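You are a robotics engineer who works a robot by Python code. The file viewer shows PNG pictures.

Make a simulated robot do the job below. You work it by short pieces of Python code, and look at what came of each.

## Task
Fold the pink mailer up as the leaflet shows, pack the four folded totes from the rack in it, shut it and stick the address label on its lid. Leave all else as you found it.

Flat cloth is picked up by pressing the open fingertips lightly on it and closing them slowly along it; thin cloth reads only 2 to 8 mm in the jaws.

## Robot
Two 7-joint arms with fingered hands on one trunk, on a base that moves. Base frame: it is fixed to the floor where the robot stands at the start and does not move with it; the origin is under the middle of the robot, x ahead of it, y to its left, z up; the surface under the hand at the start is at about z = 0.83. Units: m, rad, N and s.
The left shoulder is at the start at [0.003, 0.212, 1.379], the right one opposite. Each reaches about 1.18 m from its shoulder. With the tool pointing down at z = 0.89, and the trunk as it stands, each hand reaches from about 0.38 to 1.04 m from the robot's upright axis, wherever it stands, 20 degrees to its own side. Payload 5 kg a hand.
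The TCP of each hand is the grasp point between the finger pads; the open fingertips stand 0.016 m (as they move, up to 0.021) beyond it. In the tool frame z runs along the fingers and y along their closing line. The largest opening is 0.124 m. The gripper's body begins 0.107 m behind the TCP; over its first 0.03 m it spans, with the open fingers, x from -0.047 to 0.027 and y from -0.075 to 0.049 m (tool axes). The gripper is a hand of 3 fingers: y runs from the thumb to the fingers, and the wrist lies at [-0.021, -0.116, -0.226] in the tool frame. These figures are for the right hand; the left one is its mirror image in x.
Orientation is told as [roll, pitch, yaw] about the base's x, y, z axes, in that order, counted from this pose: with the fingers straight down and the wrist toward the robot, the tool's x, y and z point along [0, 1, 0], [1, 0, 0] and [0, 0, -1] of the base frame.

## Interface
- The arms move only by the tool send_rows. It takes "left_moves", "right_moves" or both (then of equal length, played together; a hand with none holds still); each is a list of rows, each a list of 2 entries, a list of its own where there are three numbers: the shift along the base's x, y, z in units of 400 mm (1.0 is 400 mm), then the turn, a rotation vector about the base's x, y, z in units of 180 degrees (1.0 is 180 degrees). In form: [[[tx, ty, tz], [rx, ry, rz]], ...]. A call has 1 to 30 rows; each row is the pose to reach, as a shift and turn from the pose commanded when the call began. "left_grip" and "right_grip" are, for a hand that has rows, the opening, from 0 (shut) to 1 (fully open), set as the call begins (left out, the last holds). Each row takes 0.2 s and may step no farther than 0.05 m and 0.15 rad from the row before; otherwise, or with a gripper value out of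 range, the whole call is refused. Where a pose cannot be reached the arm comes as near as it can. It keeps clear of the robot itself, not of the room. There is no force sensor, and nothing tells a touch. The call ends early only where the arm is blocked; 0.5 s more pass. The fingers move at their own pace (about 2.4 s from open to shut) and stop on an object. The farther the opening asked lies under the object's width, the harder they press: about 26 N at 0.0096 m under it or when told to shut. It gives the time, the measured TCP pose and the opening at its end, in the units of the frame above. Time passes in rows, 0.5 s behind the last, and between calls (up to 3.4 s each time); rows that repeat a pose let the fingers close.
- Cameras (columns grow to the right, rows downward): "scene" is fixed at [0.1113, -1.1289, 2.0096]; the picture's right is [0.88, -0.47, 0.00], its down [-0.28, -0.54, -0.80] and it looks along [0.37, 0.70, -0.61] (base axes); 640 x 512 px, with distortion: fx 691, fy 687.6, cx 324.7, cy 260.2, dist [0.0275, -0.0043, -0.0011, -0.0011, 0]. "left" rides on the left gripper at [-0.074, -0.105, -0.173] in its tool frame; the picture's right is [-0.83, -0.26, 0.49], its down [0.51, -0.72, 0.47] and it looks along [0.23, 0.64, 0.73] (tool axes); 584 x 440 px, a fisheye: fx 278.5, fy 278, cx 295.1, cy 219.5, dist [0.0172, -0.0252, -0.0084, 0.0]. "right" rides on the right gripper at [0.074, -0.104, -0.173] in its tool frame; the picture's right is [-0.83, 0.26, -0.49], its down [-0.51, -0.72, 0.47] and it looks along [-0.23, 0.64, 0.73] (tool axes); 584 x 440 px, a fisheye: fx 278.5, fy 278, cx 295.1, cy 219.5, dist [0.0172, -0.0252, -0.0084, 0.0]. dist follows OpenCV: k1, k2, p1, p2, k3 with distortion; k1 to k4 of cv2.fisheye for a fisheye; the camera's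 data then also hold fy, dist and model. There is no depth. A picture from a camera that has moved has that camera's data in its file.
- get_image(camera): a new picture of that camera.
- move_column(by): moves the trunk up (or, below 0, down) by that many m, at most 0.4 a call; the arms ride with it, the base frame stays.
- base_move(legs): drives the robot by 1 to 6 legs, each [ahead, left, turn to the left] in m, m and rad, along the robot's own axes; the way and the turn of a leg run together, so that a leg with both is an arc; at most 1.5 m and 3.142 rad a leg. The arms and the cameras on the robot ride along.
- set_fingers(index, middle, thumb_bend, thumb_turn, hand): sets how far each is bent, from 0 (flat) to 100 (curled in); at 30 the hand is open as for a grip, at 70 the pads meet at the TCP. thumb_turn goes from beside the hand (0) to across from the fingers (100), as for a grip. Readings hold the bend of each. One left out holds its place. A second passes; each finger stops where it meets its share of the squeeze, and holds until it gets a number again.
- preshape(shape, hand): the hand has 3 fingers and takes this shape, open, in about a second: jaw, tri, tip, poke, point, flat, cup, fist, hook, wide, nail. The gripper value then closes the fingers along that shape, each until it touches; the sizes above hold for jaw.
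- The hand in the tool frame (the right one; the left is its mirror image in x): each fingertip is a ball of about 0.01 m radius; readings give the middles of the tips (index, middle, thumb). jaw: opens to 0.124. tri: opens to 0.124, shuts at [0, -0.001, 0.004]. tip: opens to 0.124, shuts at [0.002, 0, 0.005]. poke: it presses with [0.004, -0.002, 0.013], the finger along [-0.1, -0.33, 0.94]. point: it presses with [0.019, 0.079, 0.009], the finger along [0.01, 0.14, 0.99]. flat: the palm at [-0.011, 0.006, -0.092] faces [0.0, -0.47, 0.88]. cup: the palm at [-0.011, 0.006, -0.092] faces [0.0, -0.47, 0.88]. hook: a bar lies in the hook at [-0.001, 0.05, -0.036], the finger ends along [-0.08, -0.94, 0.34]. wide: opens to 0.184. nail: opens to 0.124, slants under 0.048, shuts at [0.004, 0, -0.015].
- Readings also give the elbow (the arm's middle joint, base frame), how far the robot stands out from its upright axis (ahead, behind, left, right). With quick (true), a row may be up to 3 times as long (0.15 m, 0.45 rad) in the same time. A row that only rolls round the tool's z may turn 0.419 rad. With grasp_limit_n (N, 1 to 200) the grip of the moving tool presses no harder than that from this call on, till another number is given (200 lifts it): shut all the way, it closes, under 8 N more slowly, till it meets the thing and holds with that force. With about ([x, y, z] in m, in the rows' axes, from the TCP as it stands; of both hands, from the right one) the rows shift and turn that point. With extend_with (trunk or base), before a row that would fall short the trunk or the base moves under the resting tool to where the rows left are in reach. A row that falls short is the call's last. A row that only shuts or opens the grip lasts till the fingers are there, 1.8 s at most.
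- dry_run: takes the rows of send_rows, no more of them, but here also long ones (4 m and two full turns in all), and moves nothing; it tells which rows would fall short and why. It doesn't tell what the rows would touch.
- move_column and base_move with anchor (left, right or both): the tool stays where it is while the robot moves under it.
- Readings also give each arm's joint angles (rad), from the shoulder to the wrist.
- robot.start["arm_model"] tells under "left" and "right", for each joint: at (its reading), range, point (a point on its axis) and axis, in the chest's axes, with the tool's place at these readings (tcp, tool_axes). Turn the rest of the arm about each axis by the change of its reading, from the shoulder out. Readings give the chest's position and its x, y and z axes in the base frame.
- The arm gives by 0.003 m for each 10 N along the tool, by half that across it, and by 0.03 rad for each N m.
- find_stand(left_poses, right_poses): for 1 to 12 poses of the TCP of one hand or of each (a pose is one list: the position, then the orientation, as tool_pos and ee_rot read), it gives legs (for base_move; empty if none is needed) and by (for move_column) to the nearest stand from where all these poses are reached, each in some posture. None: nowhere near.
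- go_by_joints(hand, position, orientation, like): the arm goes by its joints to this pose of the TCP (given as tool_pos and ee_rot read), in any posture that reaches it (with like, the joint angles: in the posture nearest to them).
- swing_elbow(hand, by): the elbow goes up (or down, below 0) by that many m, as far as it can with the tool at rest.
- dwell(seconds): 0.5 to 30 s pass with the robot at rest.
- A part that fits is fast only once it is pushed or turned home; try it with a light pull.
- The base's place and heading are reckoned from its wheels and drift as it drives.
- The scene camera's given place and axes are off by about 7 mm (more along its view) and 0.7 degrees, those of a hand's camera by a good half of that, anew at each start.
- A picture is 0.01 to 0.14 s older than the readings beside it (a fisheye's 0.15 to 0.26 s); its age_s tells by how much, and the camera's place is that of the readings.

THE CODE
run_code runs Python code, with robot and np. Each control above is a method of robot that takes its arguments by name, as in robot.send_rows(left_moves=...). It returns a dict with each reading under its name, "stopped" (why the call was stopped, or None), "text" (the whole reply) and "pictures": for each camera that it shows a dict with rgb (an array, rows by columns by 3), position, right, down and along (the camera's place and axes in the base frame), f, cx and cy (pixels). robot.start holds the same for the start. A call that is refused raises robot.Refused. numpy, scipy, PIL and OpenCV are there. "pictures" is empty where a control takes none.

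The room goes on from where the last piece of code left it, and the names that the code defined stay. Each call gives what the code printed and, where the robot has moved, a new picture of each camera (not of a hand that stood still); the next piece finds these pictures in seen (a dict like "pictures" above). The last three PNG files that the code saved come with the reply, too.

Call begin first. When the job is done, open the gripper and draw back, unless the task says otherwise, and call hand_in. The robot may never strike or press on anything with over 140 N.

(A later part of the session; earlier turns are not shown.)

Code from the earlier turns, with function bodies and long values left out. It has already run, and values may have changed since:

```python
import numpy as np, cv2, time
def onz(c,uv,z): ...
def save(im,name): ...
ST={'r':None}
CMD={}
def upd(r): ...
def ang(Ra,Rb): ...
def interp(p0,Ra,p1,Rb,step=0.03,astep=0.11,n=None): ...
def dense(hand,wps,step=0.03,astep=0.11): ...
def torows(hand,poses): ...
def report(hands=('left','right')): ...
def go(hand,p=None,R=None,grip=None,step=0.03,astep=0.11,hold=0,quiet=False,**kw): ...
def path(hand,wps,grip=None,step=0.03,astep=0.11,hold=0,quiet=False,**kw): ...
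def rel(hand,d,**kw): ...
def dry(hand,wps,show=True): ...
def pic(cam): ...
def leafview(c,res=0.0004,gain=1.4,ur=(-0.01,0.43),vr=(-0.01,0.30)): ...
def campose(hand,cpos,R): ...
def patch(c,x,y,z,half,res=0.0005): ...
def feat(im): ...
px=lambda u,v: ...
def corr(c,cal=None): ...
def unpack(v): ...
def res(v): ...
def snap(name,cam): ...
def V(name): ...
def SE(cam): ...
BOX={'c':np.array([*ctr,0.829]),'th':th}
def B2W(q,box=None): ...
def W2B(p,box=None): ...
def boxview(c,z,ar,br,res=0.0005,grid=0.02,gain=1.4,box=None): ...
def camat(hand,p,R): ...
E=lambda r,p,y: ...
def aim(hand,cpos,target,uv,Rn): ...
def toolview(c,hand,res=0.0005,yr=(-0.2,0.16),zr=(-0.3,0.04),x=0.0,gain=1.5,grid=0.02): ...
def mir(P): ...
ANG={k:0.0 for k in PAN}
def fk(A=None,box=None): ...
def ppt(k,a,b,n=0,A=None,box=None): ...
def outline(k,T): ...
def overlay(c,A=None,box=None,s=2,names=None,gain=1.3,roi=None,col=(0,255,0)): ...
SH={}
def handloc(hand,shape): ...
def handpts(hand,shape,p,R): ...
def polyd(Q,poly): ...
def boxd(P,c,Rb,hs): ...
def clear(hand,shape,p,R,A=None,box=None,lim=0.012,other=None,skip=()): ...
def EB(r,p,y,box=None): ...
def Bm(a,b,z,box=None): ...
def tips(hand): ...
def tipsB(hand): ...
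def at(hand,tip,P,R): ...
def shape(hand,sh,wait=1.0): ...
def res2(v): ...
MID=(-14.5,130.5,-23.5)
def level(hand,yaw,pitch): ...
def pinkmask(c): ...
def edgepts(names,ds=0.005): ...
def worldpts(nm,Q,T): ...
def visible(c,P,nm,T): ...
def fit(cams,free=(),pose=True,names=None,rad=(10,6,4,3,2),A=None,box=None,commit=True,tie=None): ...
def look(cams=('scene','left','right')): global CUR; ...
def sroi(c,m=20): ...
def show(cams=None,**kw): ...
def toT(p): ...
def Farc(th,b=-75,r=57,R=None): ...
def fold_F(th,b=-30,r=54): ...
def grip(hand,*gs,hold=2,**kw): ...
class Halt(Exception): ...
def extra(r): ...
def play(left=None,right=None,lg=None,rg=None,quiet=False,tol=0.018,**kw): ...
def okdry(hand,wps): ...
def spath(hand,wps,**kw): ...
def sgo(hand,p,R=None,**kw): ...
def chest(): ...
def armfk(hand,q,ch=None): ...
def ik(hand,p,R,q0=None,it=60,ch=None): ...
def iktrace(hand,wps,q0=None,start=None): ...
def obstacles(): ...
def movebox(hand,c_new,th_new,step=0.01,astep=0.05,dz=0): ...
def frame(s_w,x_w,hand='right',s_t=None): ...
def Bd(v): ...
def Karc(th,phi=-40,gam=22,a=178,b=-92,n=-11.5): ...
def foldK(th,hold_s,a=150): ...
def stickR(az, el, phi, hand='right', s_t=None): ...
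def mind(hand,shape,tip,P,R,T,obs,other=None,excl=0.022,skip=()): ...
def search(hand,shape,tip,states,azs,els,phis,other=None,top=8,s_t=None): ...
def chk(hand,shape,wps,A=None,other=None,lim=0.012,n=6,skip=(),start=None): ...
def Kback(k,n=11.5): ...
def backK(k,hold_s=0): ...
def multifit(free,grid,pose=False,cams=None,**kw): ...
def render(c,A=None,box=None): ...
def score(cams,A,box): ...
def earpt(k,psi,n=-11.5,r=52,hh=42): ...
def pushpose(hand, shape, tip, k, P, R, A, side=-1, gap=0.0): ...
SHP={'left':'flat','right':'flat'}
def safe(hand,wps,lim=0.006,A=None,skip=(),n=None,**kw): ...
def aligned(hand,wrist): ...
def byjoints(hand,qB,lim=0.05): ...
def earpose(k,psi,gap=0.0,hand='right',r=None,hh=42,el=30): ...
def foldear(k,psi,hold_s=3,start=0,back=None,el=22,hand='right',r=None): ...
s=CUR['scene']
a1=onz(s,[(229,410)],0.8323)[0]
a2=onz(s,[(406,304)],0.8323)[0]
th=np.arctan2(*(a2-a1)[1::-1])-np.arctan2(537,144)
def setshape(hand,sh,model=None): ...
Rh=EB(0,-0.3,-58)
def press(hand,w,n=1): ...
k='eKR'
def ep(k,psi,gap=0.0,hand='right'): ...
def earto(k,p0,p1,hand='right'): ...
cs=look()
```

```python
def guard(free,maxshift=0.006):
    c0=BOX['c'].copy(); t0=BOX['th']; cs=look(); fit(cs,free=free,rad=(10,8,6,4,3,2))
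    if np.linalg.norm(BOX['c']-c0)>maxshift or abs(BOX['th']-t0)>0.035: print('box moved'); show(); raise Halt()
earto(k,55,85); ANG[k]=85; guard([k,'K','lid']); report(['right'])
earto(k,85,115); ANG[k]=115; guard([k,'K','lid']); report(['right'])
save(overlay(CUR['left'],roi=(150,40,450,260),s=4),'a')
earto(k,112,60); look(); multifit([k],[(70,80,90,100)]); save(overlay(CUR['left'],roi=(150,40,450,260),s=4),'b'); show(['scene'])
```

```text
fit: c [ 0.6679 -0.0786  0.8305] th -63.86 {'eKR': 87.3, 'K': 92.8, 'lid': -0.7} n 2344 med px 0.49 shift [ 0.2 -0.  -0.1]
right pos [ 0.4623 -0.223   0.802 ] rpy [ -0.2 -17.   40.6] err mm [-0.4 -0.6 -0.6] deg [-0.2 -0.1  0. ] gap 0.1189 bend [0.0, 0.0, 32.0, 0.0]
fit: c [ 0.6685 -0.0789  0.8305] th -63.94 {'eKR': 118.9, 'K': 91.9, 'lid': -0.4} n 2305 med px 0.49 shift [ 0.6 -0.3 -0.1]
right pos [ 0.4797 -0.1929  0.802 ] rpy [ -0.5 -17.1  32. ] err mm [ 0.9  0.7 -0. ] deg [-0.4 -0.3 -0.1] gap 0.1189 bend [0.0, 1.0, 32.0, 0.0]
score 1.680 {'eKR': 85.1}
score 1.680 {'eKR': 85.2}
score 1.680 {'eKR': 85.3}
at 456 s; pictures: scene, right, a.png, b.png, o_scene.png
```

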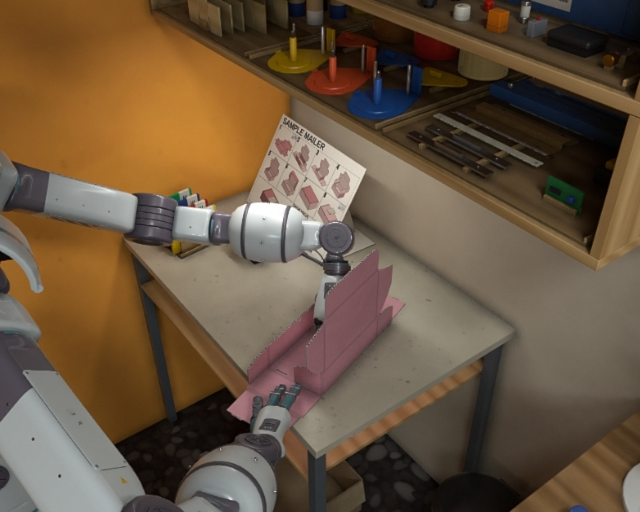

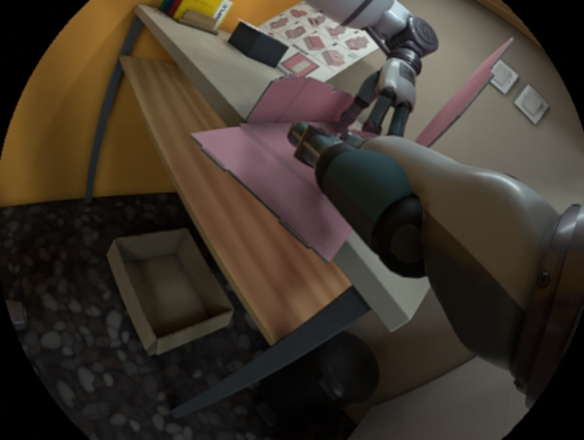

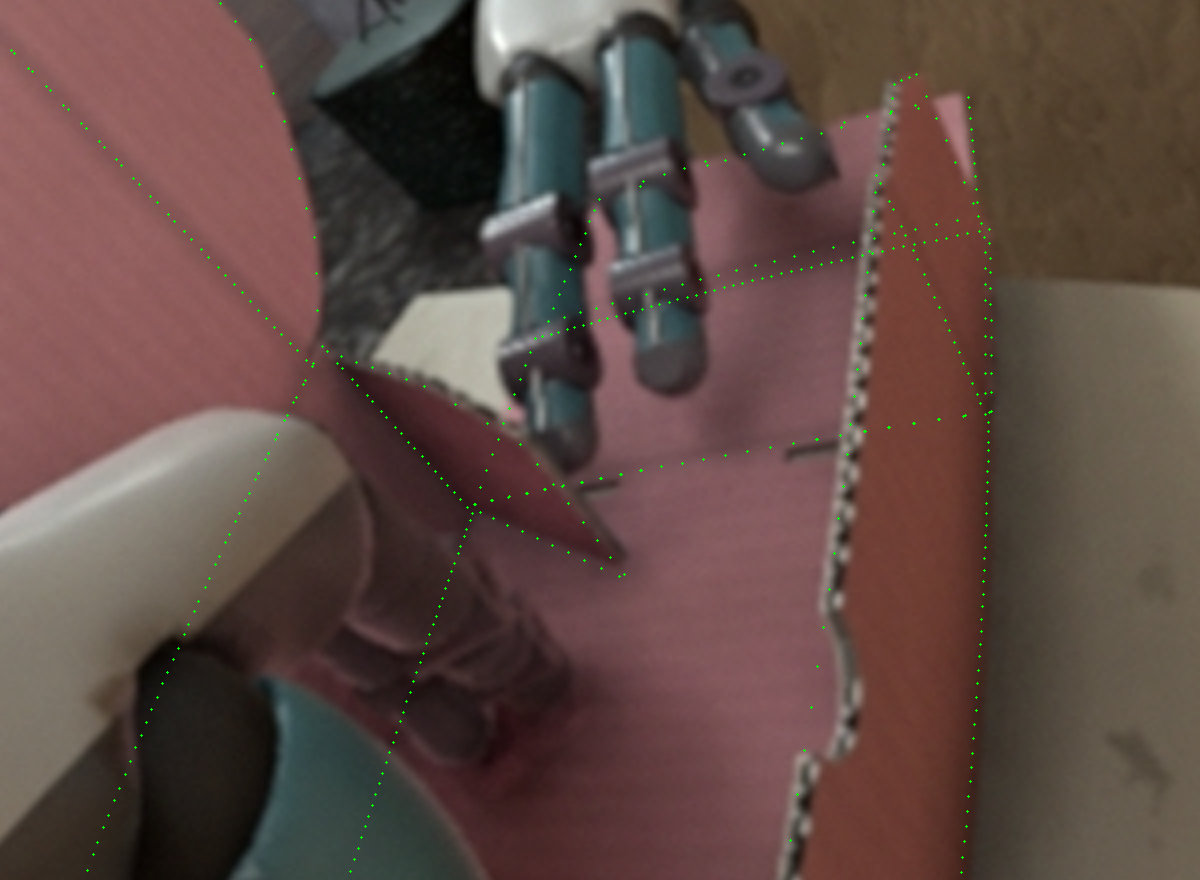

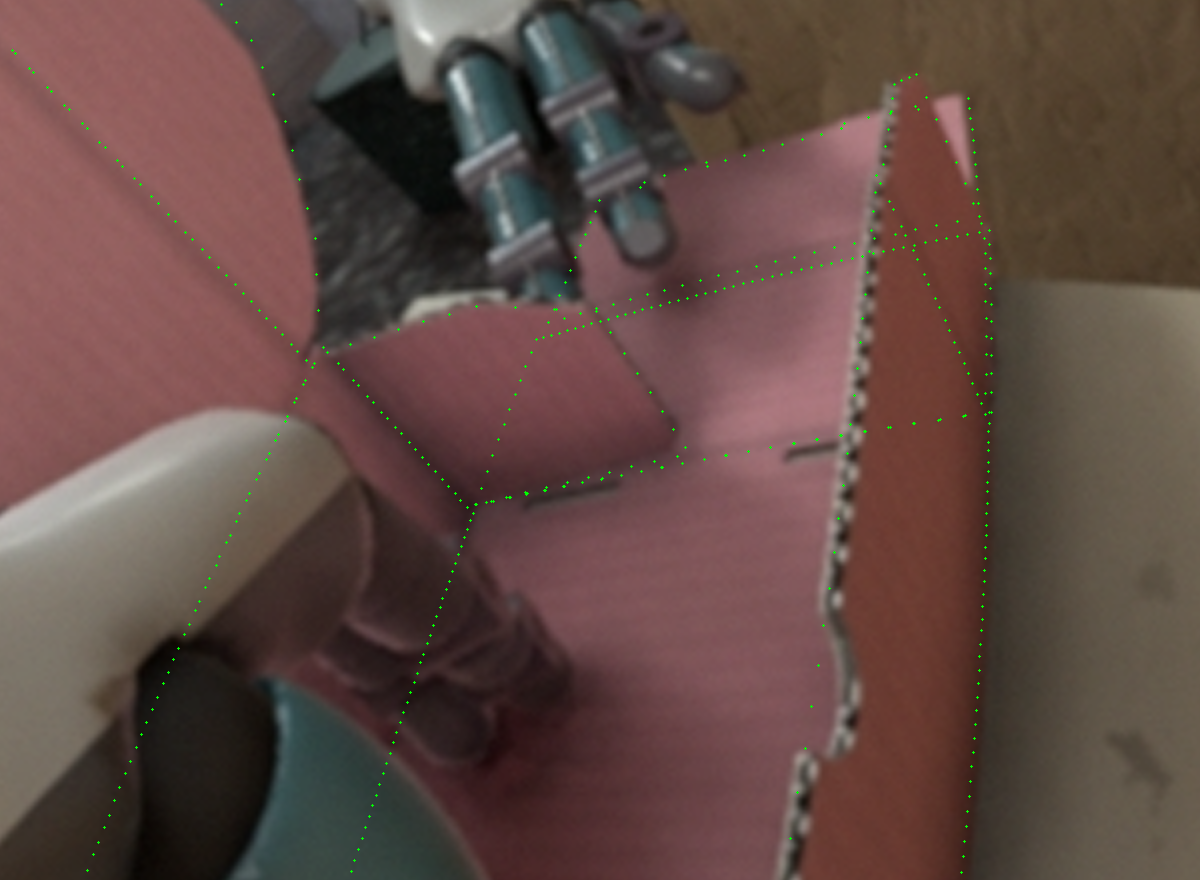

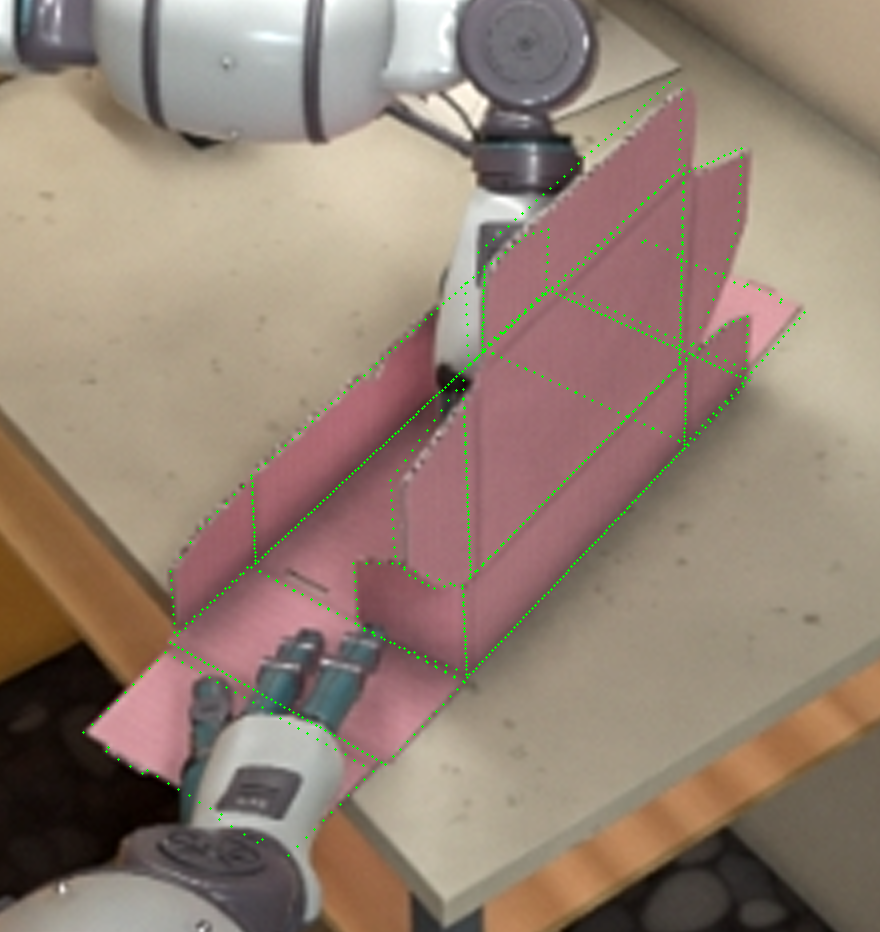

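```python
fit(list(CUR.values()),free=['K','lid','eKR','F'],rad=(6,4,3,2))
k='eFR'; pre=ep(k,0,0.014)
w1=at('right',MID,Bm(10,-225,45),stickR(95,22,0)); w2=at('right',MID,Bm(-100,-215,42),stickR(78,22,0))
iktrace('right',[w1,w2,pre])
safe('right',[w1,w2,pre],lim=0.006)
earto(k,0,45); ANG[k]=45; guard([k,'F'])
earto(k,45,85); ANG[k]=85; guard([k,'F'])
earto(k,85,115); ANG[k]=115; guard([k,'F']); report(['right'])
earto(k,112,60); look(); multifit([k],[(70,80,90,100)]); save(overlay(CUR['left'],roi=(150,40,450,260),s=4),'b'); show(['scene'])
```

```text
fit: c [ 0.6679 -0.0777  0.8305] th -63.93 {'K': 89.3, 'lid': 0.9, 'eKR': 84.8, 'F': 93.1} n 2326 med px 0.50 shift [-0.6  1.2  0. ]
  q [ 0.5   1.34 -1.44  2.24 -0.72 -0.53  1.69] err 0.000 margin 0.28 elbow [ 0.06 -0.67  1.25] wrist [ 0.22 -0.35  0.99]
  q [ 0.39  0.97 -1.49  2.35 -0.66 -1.18  1.52] err 0.000 margin 0.16 elbow [ 0.09 -0.59  1.09] wrist [ 0.14 -0.16  0.98]
  q [ 0.43  0.84 -1.44  2.3  -0.53 -1.32  1.47] err 0.000 margin 0.19 elbow [ 0.11 -0.54  1.05] wrist [ 0.18 -0.11  0.99]
right pos [ 0.3543 -0.0647  0.8059] rpy [ -0.2 -17.1   7.9] err mm [-0.7 -0.6 -0. ] deg [-0.2 -0.1 -0.2] gap 0.1189 bend [0.0, 0.0, 32.0, 0.0]
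fit: c [ 0.6722 -0.0833  0.8305] th -60.71 {'eFR': 22.8, 'F': 95.4} n 2154 med px 0.49 shift [ 4.3 -5.6  3.2]
box moved
Traceback (most recent call last):
  File "code62", line 7, in <module>
    earto(k,0,45); ANG[k]=45; guard([k,'F'])
                              ~~~~~^^^^^^^^^
  File "code61", line 4, in guard
    if np.linalg.norm(BOX['c']-c0)>maxshift or abs(BOX['th']-t0)>0.035: print('box moved'); show(); raise Halt()
                                                                                                    ^^^^^^^^^^^^
Halt
at 463 s; pictures: scene, right, o_scene.png, o_left.png, o_right.png
```

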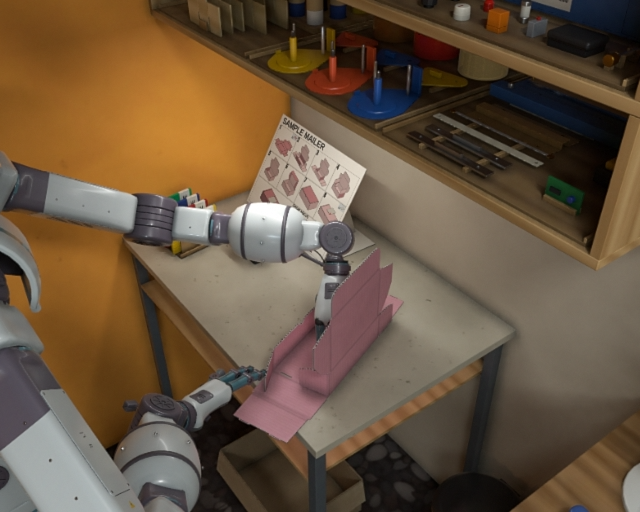

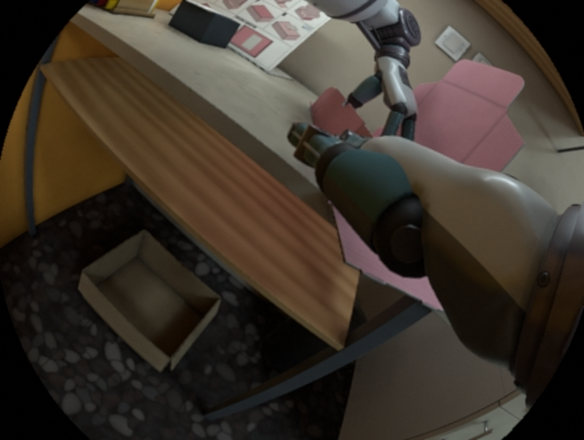

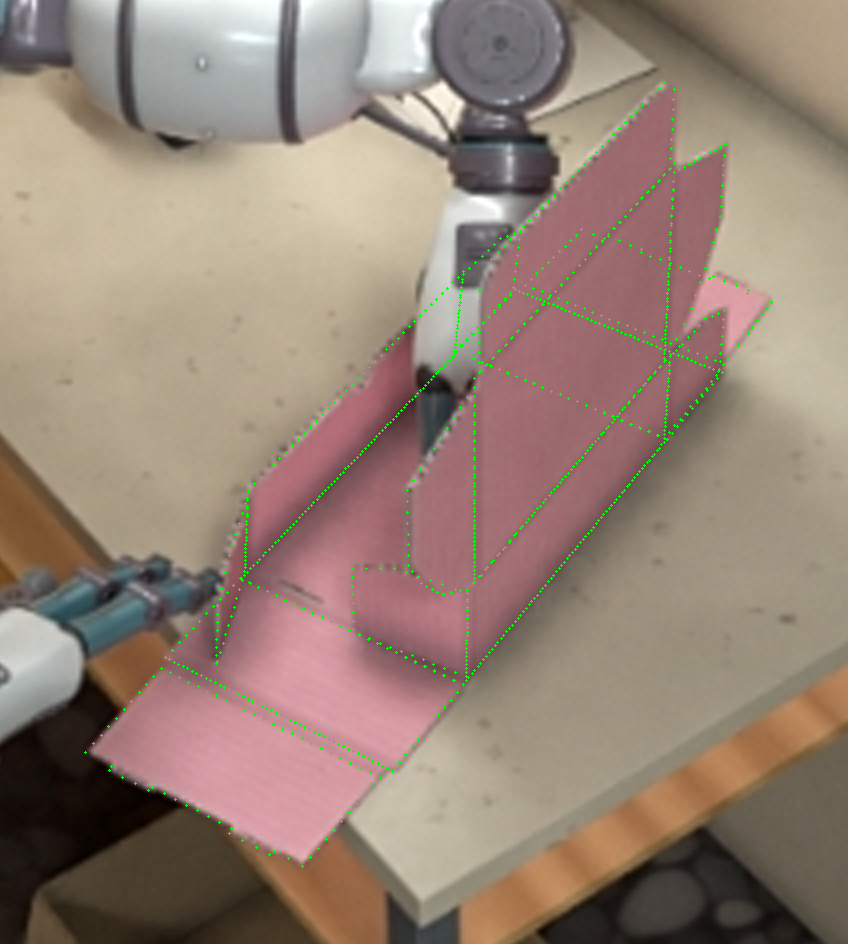

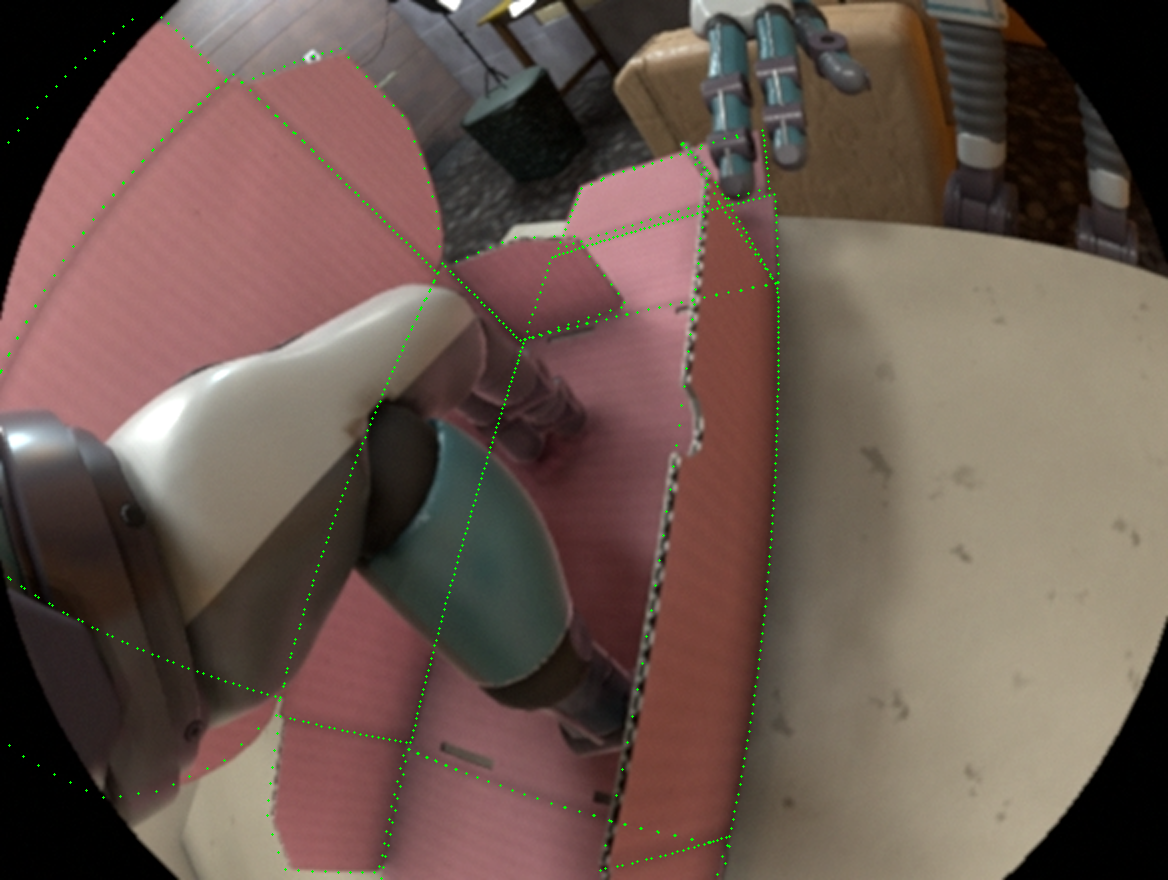

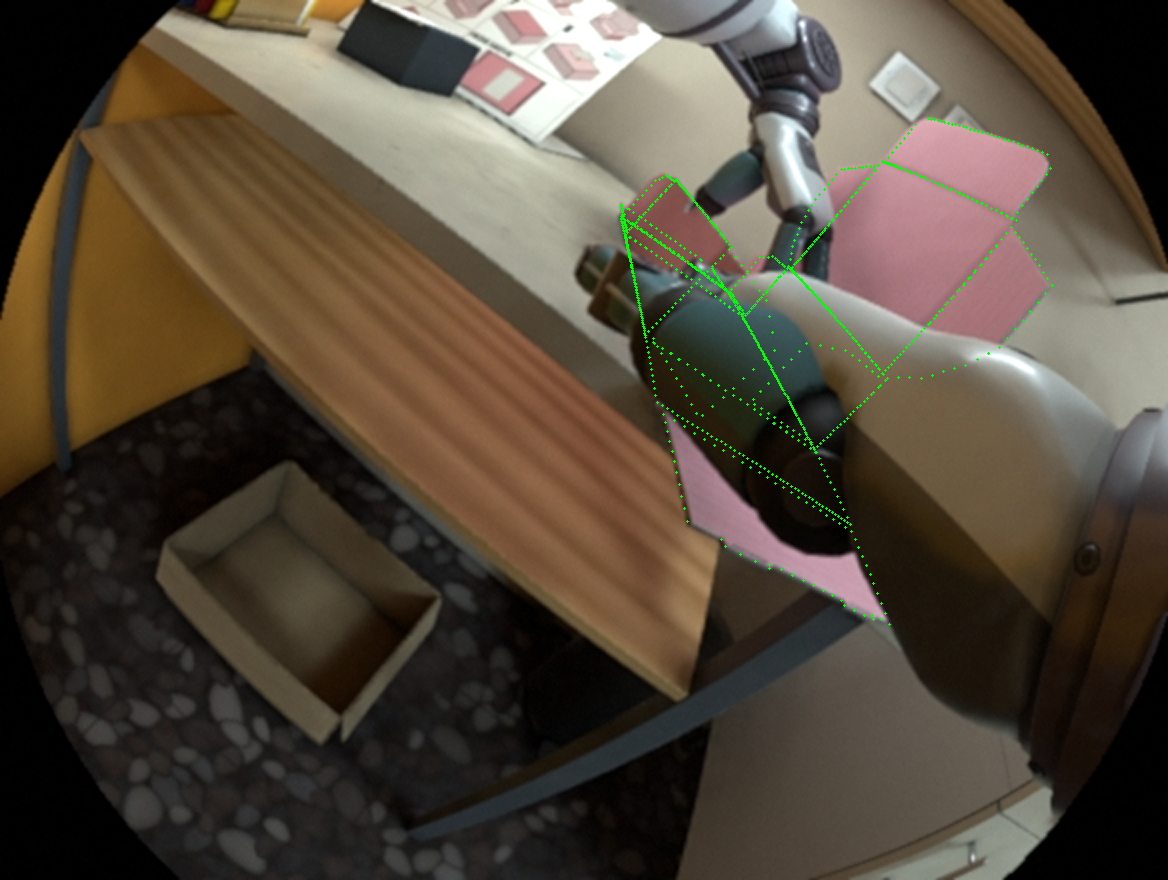

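```python
print(ST['r']['right_fingertips'],tipsB('right')); report(); print(tipsB('left'))
go('right',*ep(k,5,0.008),step=0.01,quiet=True)
rel('left',[0,0,-0.002],hold=1)
cs=look(); multifit([k],[(5,15,25)]); fit(cs,free=[k,'F'],rad=(5,3,2))
def ep(k,psi,gap=0.0,hand='right'): return earpose(k,psi,gap,hand,r=59,hh=24,el=28)
for ps in (10,50,90,115): print(clear('right','flat',*ep(k,ps),A={k:ps}))
go('right',*ep(k,5,0.008),step=0.01,quiet=True)
earto(k,8,50); ANG[k]=45; print(ST['r']['right_fingertips']); report(['right']); guard([k,'F']); show(['left'])
```

```text
[[0.0164, 0.1182, -0.0291], [-0.0135, 0.1294, -0.0234], [0.0525, 0.0688, -0.0583]] [[ -97.6 -169.    37.5]
 [ -66.5 -160.1   35.8]
 [-140.  -220.5   49.7]]
left pos [ 0.6848 -0.0659  0.8471] rpy [   0.7   -1.3 -121.1] err mm [ 0.8 -2.6  8.1] deg [-1.2 -0.1  0.6] gap 0.1119 bend [30.0, 29.0, 38.0, 97.0]
right pos [ 0.3881 -0.1367  0.8043] rpy [ -0.7 -17.8  23. ] err mm [-1.9  0.7  1.3] deg [-0.4 -1.   1.2] gap 0.1189 bend [0.0, 1.0, 32.0, 0.0]
[[ 19.  -47.9  13.9]
 [ 41.4 -35.2  12.8]
 [-42.9  79.   12.9]]
left pos [ 0.684  -0.0671  0.846 ] rpy [   0.7   -1.4 -121.5] err mm [-0.  -3.8  9. ] deg [-1.4 -0.   0.3] gap 0.1119 bend [30.0, 30.0, 38.0, 97.0]
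score 1.169 {'eFR': 13.5}
score 1.169 {'eFR': 13.2}
score 1.169 {'eFR': 13.9}
fit: c [ 0.675  -0.0836  0.8305] th -59.79 {'eFR': 9.4, 'F': 94.4} n 2052 med px 0.45 shift [ 2.8 -0.4  0.9]
{'eFR': (-0.0, 'middle')}
{'eFR': (0.0, 'middle'), 'oR': (9.5, 'middle'), 'table': (11.3, 'middle')}
{'base': (9.3, 'middle'), 'eKR': (10.3, 'middle'), 'eFR': (-0.0, 'middle'), 'oR': (7.9, 'middle'), 'table': (9.7, 'middle')}
{'base': (7.9, 'middle'), 'eKR': (3.2, 'middle'), 'eFR': (0.0, 'middle'), 'table': (9.7, 'middle')}
[[0.0164, 0.1182, -0.0291], [-0.0156, 0.1312, -0.0264], [0.0525, 0.0688, -0.0583]]
right pos [ 0.4033 -0.1765  0.8008] rpy [ -0.1 -13.1  27.2] err mm [ 0.4 -0.7  0.8] deg [-0.  -0.1 -0. ] gap 0.1189 bend [0.0, 0.0, 32.0, 0.0]
fit: c [ 0.6744 -0.0838  0.8305] th -59.57 {'eFR': 55.2, 'F': 93.7} n 2123 med px 0.49 shift [-0.5 -0.1  0.2]
at 473 s; pictures: scene, right, o_left.png
```

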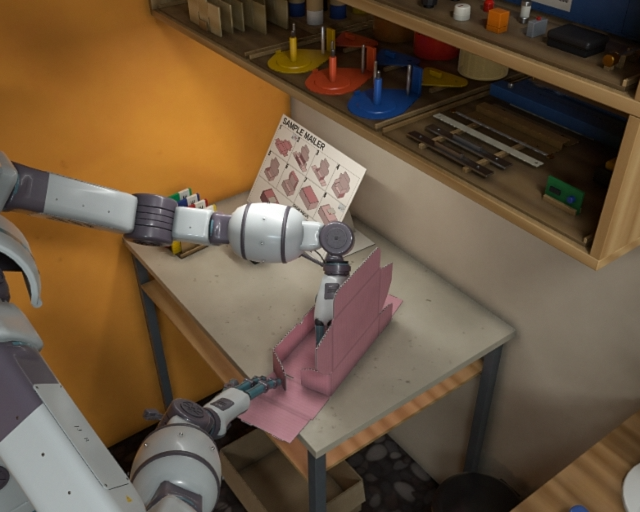

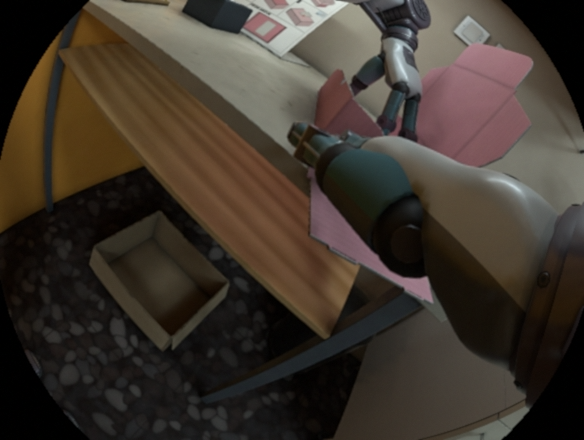

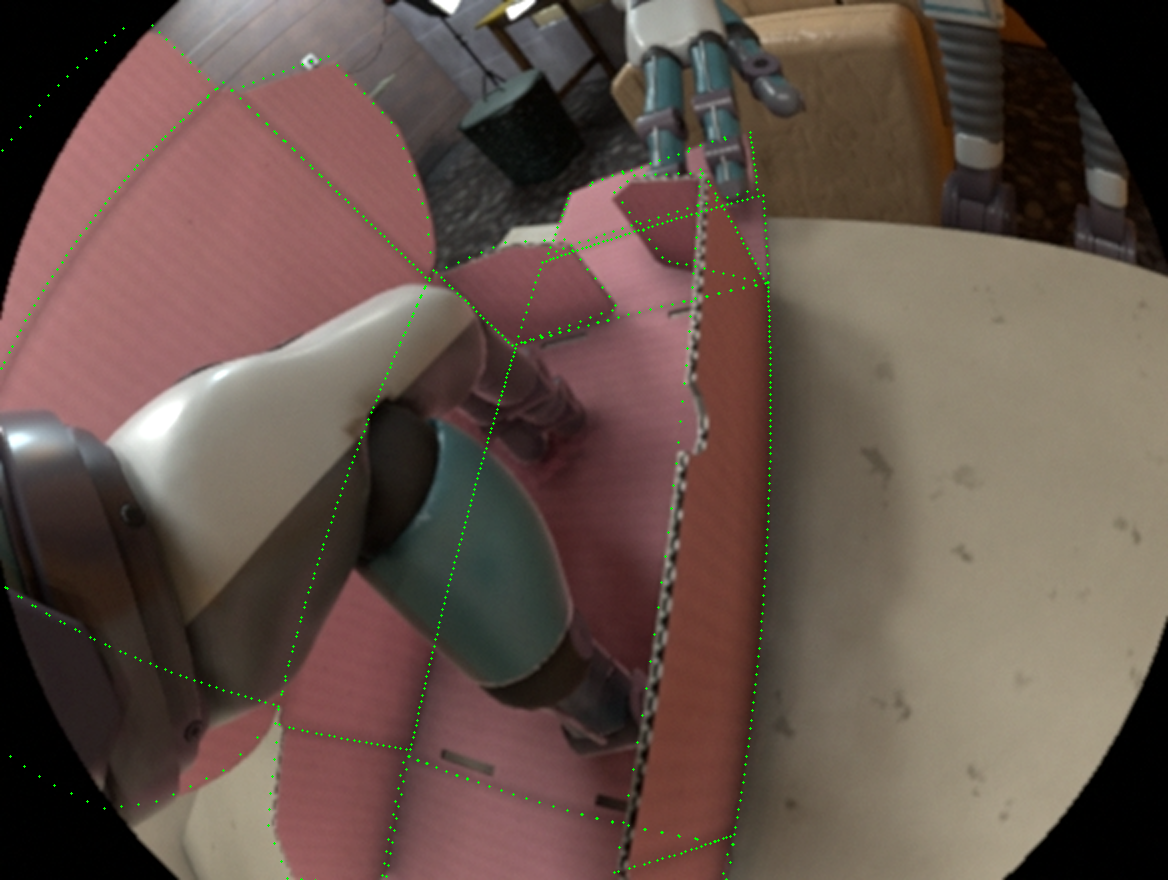

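```python
def ep(k,psi,gap=0.0,hand='right'): return earpose(k,psi,gap,hand,r=float(np.interp(psi,[50,90],[59,51])),hh=25,el=28)
earto(k,50,85); ANG[k]=88; guard([k,'F'])
earto(k,85,114); ANG[k]=118; guard([k,'F']); report(['right'])
earto(k,112,60); look(); multifit([k],[(70,80,90,100)]); fit(list(CUR.values()),free=['K','lid','eKR','eFR','F'],rad=(4,3,2)); save(overlay(CUR['left'],roi=(150,40,450,260),s=4),'b'); show(['scene'])
```

```text
fit: c [ 0.6742 -0.0838  0.8305] th -59.53 {'eFR': 93.0, 'F': 92.7} n 2034 med px 0.49 shift [-0.2 -0.   0. ]
fit: c [ 0.6747 -0.084   0.8305] th -59.65 {'eFR': 117.9, 'F': 90.8} n 1925 med px 0.47 shift [ 0.4 -0.2 -0.1]
right pos [ 0.479  -0.1936  0.8016] rpy [  0.1 -13.2  46.6] err mm [0.4 0.1 0. ] deg [ 0.2 -0.1 -0. ] gap 0.1189 bend [0.0, 1.0, 32.0, 0.0]
score 1.571 {'eFR': 83.7}
score 1.571 {'eFR': 84.4}
score 1.571 {'eFR': 82.8}
fit: c [ 0.6742 -0.0849  0.8305] th -59.65 {'K': 90.3, 'lid': -0.3, 'eKR': 83.7, 'eFR': 83.9, 'F': 90.3} n 2035 med px 0.48 shift [-0.5 -1.  -0. ]
at 486 s; pictures: scene, right, b.png, o_scene.png
```

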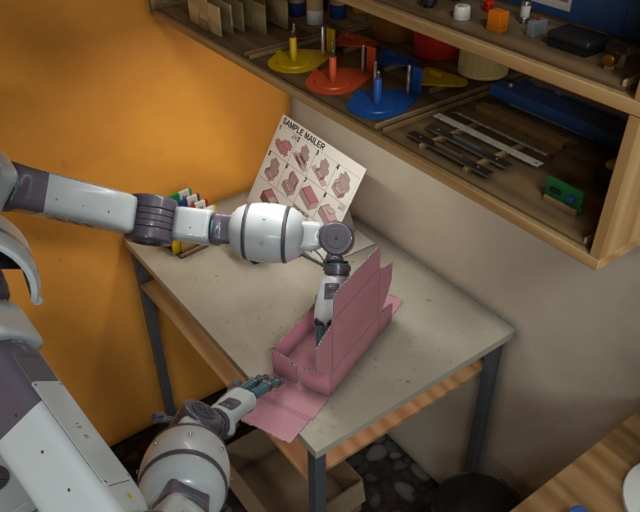

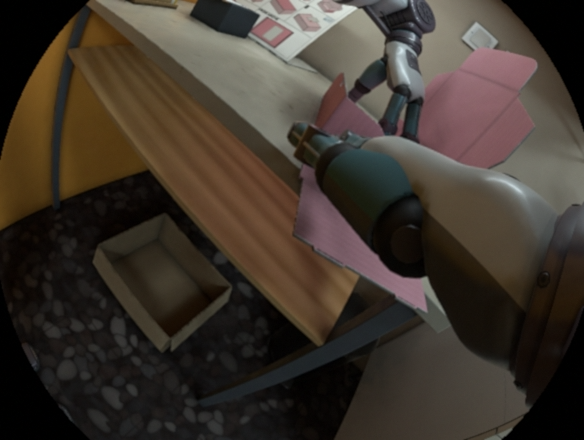

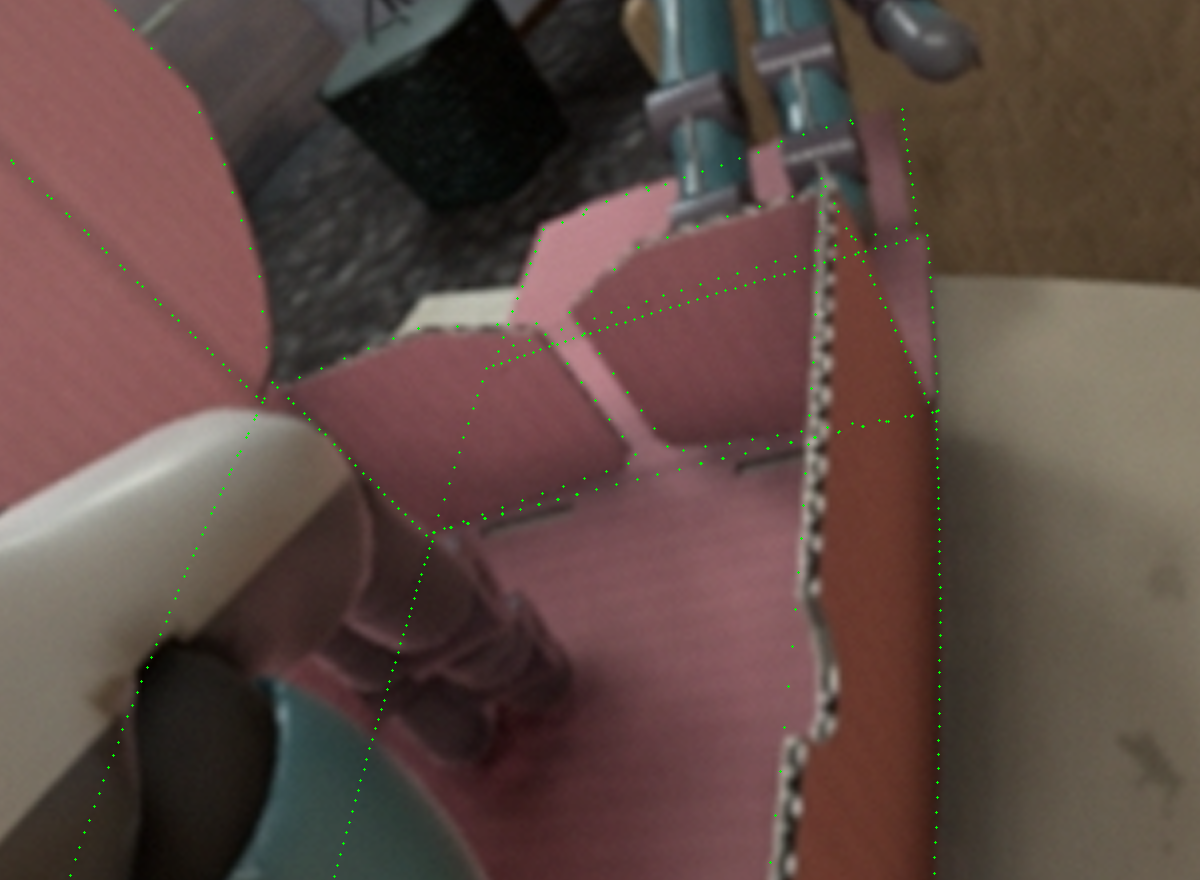

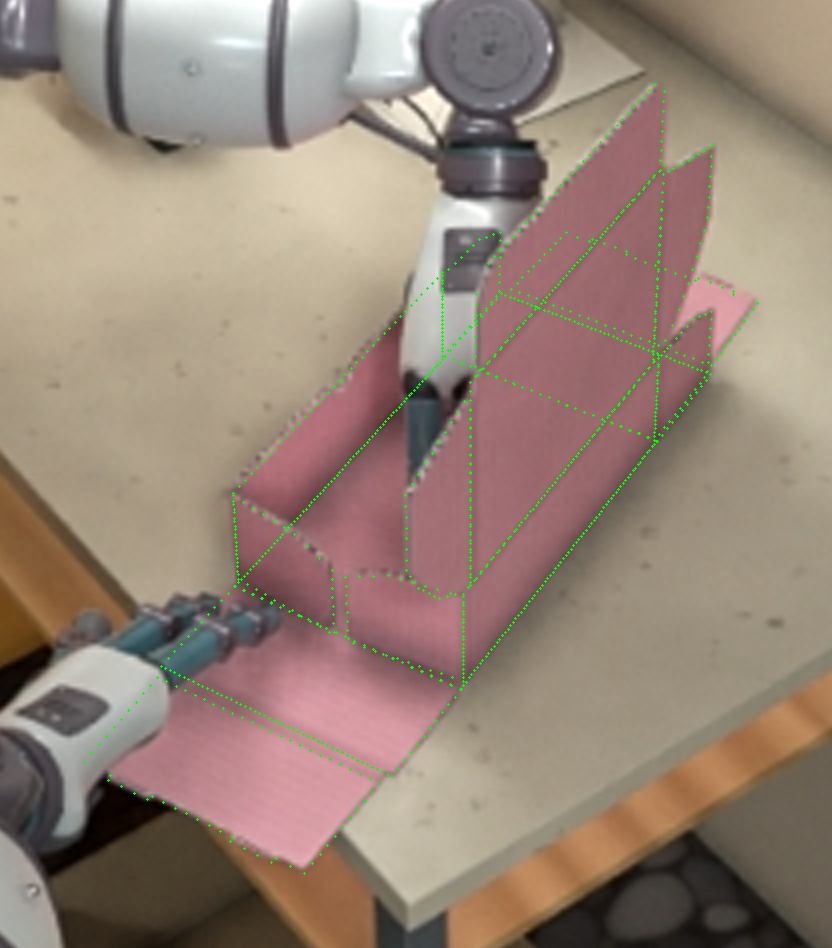

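```python
SH['j6']={k:[tuple(0.25*np.array(a)+0.75*np.array(b)) for a,b in zip((SH['jaw'][k] if len(SH['jaw'][k])==4 else SH['jaw'][k][:2]+[(9,67,-8,10)]+SH['jaw'][k][2:]),SH['half'][k])] for k in ('index','middle','thumb')}
rel('left',[0,0,0.022],step=0.008,quiet=True)
grip('left',0.8,0.62); SHP['left']='j6'
Rh=EB(0,-0.3,-60)
safe('left',[(Bm(-4,58,30),Rh)],lim=0.002)
press('left',(Bm(-4,58,9),Rh))
cs=look(); fit(cs,free=['K','lid','F'],rad=(5,3,2))
Rb=stickR(68,5,-10)
def Kback(k,n=11.5): return pushpose('right','flat',MID,'lid',ppt('lid',235,-92,11.5,{'K':k,'lid':0}),Rb,{'K':k,'lid':0},side=1)
w1=at('right',MID,Bm(-20,-215,60),stickR(85,22,0)); w2=at('right',MID,Bm(20,-190,150),Rb); w3=Kback(98)
iktrace('right',[w1,w2,w3]); safe('right',[w1,w2,w3])
play(right=[Kback(t) for t in np.linspace(96,74,8)]+[Kback(74)]*3+[Kback(t) for t in np.linspace(76,100,10)],quiet=True)
look(); multifit(['K','lid'],[(80,85,90),(-5,0)]); fit(list(CUR.values()),free=['K','lid','eKR','eFR','F'],rad=(4,3,2)); show(['scene'])
```

```text
left gap 0.077 [45.0, 45.0, 45.0, 99.0] [[-0.0073, 0.0476, 0.0059], [0.0152, 0.0481, 0.0054], [-0.0003, -0.0488, 0.0037]]
left pos [ 0.7219 -0.0542  0.8622] rpy [-1.000e-01 -6.000e-01 -1.198e+02] err mm [-0.3 -2.   1.7] deg [-0.2  0.2 -0.2] gap 0.077 bend [45.0, 45.0, 45.0, 99.0]
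left pos [ 0.7214 -0.0525  0.8479] rpy [ 1.000e-01 -3.000e-01 -1.199e+02] err mm [-0.8 -0.3  8.4] deg [-0.1 -0.  -0.2] gap 0.0769 bend [46.0, 46.0, 45.0, 99.0]
[[ 11.7  12.6  13.1]
 [ 33.7  24.   13.4]
 [-28.5 100.6  12.8]] [46.0, 46.0, 45.0, 99.0]
fit: c [ 0.6744 -0.0843  0.8305] th -59.80 {'K': 90.4, 'lid': -0.4, 'F': 89.8} n 2144 med px 0.49 shift [ 0.2  0.6 -0.2]
  q [ 0.5   1.29 -1.44  2.3  -0.6  -0.7   1.61] err 0.000 margin 0.22 elbow [ 0.07 -0.66  1.23] wrist [ 0.21 -0.31  1.  ]
  q [ 0.39  1.15 -1.33  2.32 -0.88 -1.04  1.95] err 0.000 margin 0.20 elbow [ 0.07 -0.64  1.16] wrist [ 0.21 -0.25  1.  ]
  q [ 0.54  1.03 -1.28  2.2  -0.68 -0.98  1.84] err 0.000 margin 0.23 elbow [ 0.12 -0.6   1.13] wrist [ 0.3  -0.22  1.  ]
right pos [ 0.5209 -0.1479  0.8952] rpy [ 12.  -35.1   0.6] err mm [-1.1  1.7  0.1] deg [-0.2  0.2  0.3] gap 0.1189 bend [0.0, 0.0, 32.0, 0.0]
score 1.926 {'K': 81.9, 'lid': -0.6}
score 1.926 {'K': 81.8, 'lid': -0.2}
score 1.926 {'K': 81.7, 'lid': -0.1}
fit: c [ 0.6749 -0.0833  0.8305] th -59.86 {'K': 81.7, 'lid': -0.1, 'eKR': 84.8, 'eFR': 85.0, 'F': 90.4} n 2279 med px 0.50 shift [ 0.5  1.  -0.1]
at 502 s; pictures: scene, right, left, o_scene.png
```

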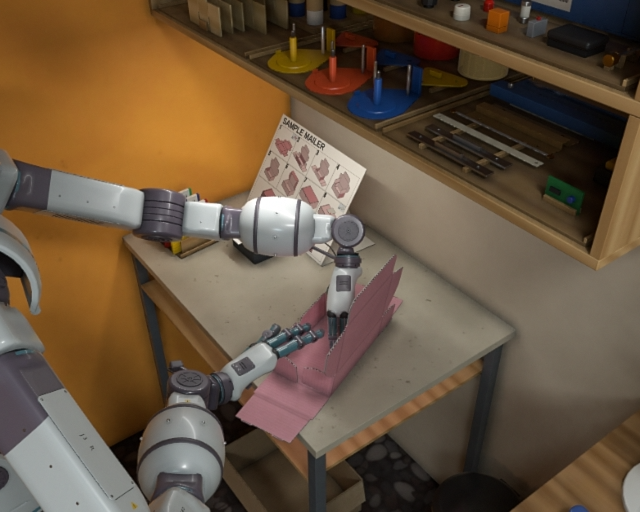

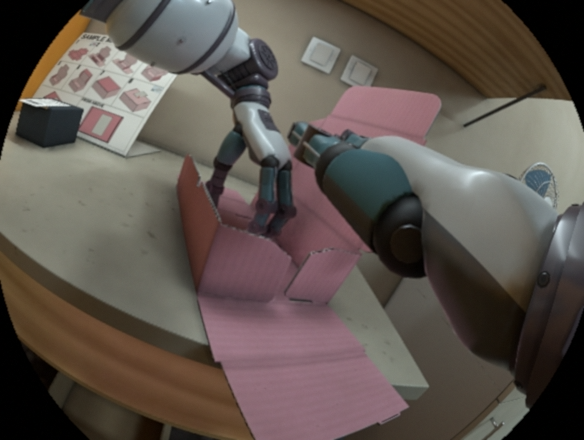

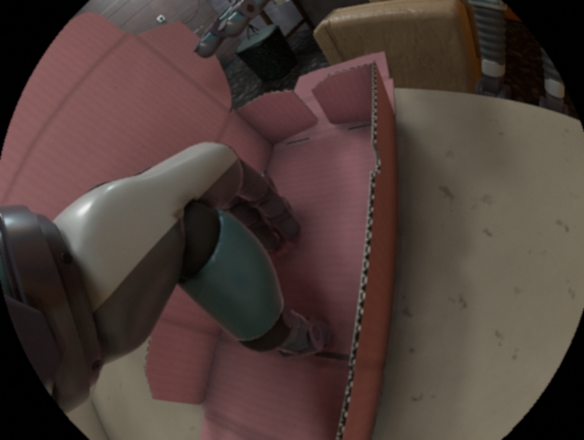

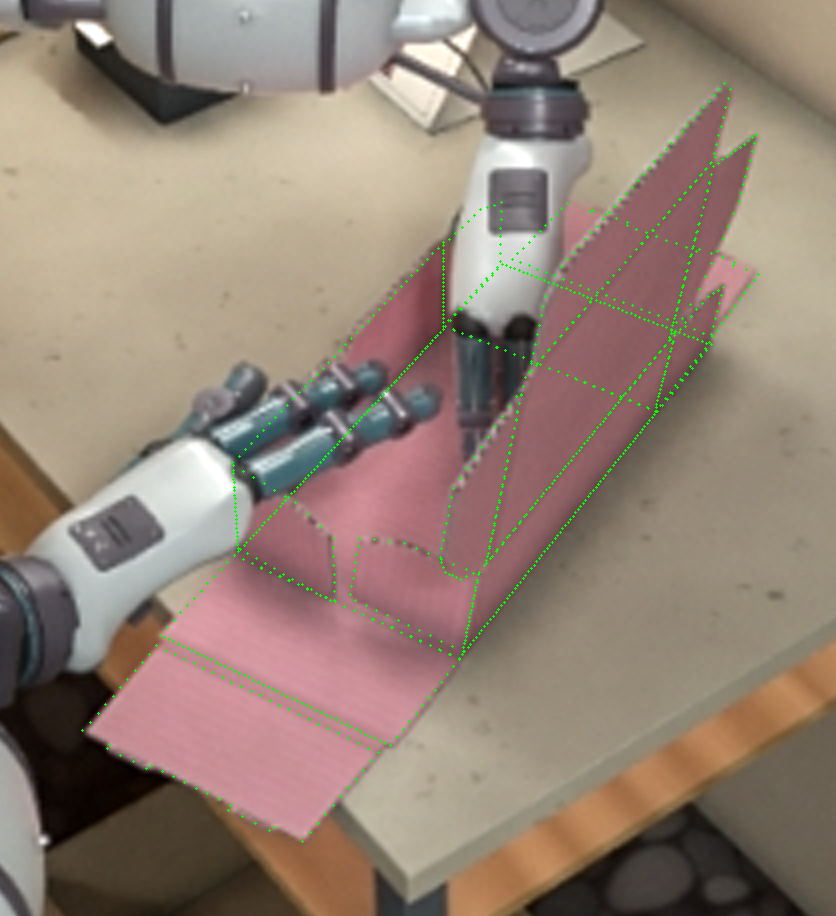

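```python
def sideA(sd,o,phi): return {'o'+sd:o,'s'+sd:phi/2,'i'+sd:phi/2}
def sidepose(sd,o,phi,el,gap=0.0,d=44,a=0):
    hand='right' if sd=='R' else 'left'; sb=-1 if sd=='R' else 1; A=sideA(sd,o,phi)
    return pushpose(hand,'flat',MID,'i'+sd,ppt('i'+sd,a+10,sb*(198+d),-11.5,A),stickR(-sb*88,el,0,hand),A,gap=gap)
st1=[(o,max(0,o)*0.2,np.interp(o,[0,90],[0,12])) for o in np.linspace(-5,92,21)]
for o,ph,el in st1[::4]: print(round(o),clear('right','flat',*sidepose('R',o,ph,el),A=sideA('R',o,ph),lim=0.02))
w1=at('right',MID,Bm(10,-230,130),stickR(85,5,0)); w2=at('right',MID,Bm(10,-305,60),stickR(88,0,0)); w3=at('right',MID,Bm(10,-300,-28),stickR(88,0,0)); w4=sidepose('R',-5,0,0)
iktrace('right',[w1,w2,w3,w4]+[sidepose('R',*s) for s in st1[5::5]])
safe('right',[w1,w2,w3,w4],lim=0.004)
seq=[sidepose('R',*s) for s in st1]; assert okdry('right',seq[::2])
play(right=seq[:12]+[seq[11]]); o,ph,_=st1[11]; ANG.update(sideA('R',o,ph)); guard(['oR','iR','K','F']); show(['scene','left'])
```

```text
-5 {'iR': (0.0, 'middle'), 'table': (19.1, 'middle')}
14 {'iR': (0.0, 'middle')}
34 {'iR': (-0.0, 'middle')}
53 {'iR': (0.0, 'middle')}
73 {'iR': (0.0, 'middle')}
92 {'iR': (-0.0, 'middle')}
  q [ 0.39  1.34 -1.37  2.24 -1.21 -0.73  2.11] err 0.000 margin 0.27 elbow [ 0.05 -0.67  1.24] wrist [ 0.2  -0.35  0.98]
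  q [ 0.28  1.3  -1.44  2.02 -1.68 -0.86  2.48] err 0.000 margin 0.34 elbow [ 0.03 -0.66  1.22] wrist [ 0.14 -0.4   0.88]
  q [ 0.27  1.15 -1.46  1.79 -1.76 -0.89  2.57] err 0.000 margin 0.43 elbow [ 0.04 -0.63  1.15] wrist [ 0.14 -0.4   0.79]
  q [ 0.33  1.09 -1.43  1.79 -1.69 -0.8   2.52] err 0.000 margin 0.46 elbow [ 0.06 -0.62  1.13] wrist [ 0.19 -0.37  0.8 ]
  q [ 0.34  1.21 -1.39  1.98 -1.54 -0.73  2.38] err 0.000 margin 0.54 elbow [ 0.05 -0.65  1.18] wrist [ 0.2  -0.37  0.87]
  q [ 0.39  1.27 -1.35  2.12 -1.29 -0.64  2.18] err 0.000 margin 0.39 elbow [ 0.05 -0.66  1.21] wrist [ 0.22 -0.35  0.94]
  q [ 0.5   1.27 -1.33  2.19 -0.94 -0.57  1.9 ] err 0.000 margin 0.32 elbow [ 0.07 -0.66  1.22] wrist [ 0.26 -0.33  0.99]
  q [ 0.64  1.2  -1.36  2.18 -0.61 -0.56  1.65] err 0.000 margin 0.32 elbow [ 0.11 -0.64  1.2 ] wrist [ 0.31 -0.3   1.01]
right pos [ 0.3928 -0.239   0.7007] rpy [ -0.1 -41.1  28.2] err mm [ 0.6 -0.1 -1.6] deg [-0. -0.  0.] gap 0.1189 bend [0.0, 0.0, 32.0, 0.0]
right pos [ 0.4144 -0.2261  0.8314] rpy [  0.  -34.5  28. ] err mm [-0.4 -0.8  1.5] deg [-0.   0.1 -0.2] gap 0.1189 bend [0.0, 0.0, 32.0, 0.0]
fit: c [ 0.6754 -0.0826  0.8305] th -59.76 {'oR': 55.2, 'iR': -6.9, 'K': 81.9, 'F': 89.8} n 2117 med px 0.50 shift [0.5 0.7 0.1]
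at 508 s; pictures: scene, right, o_scene.png, o_left.png
```

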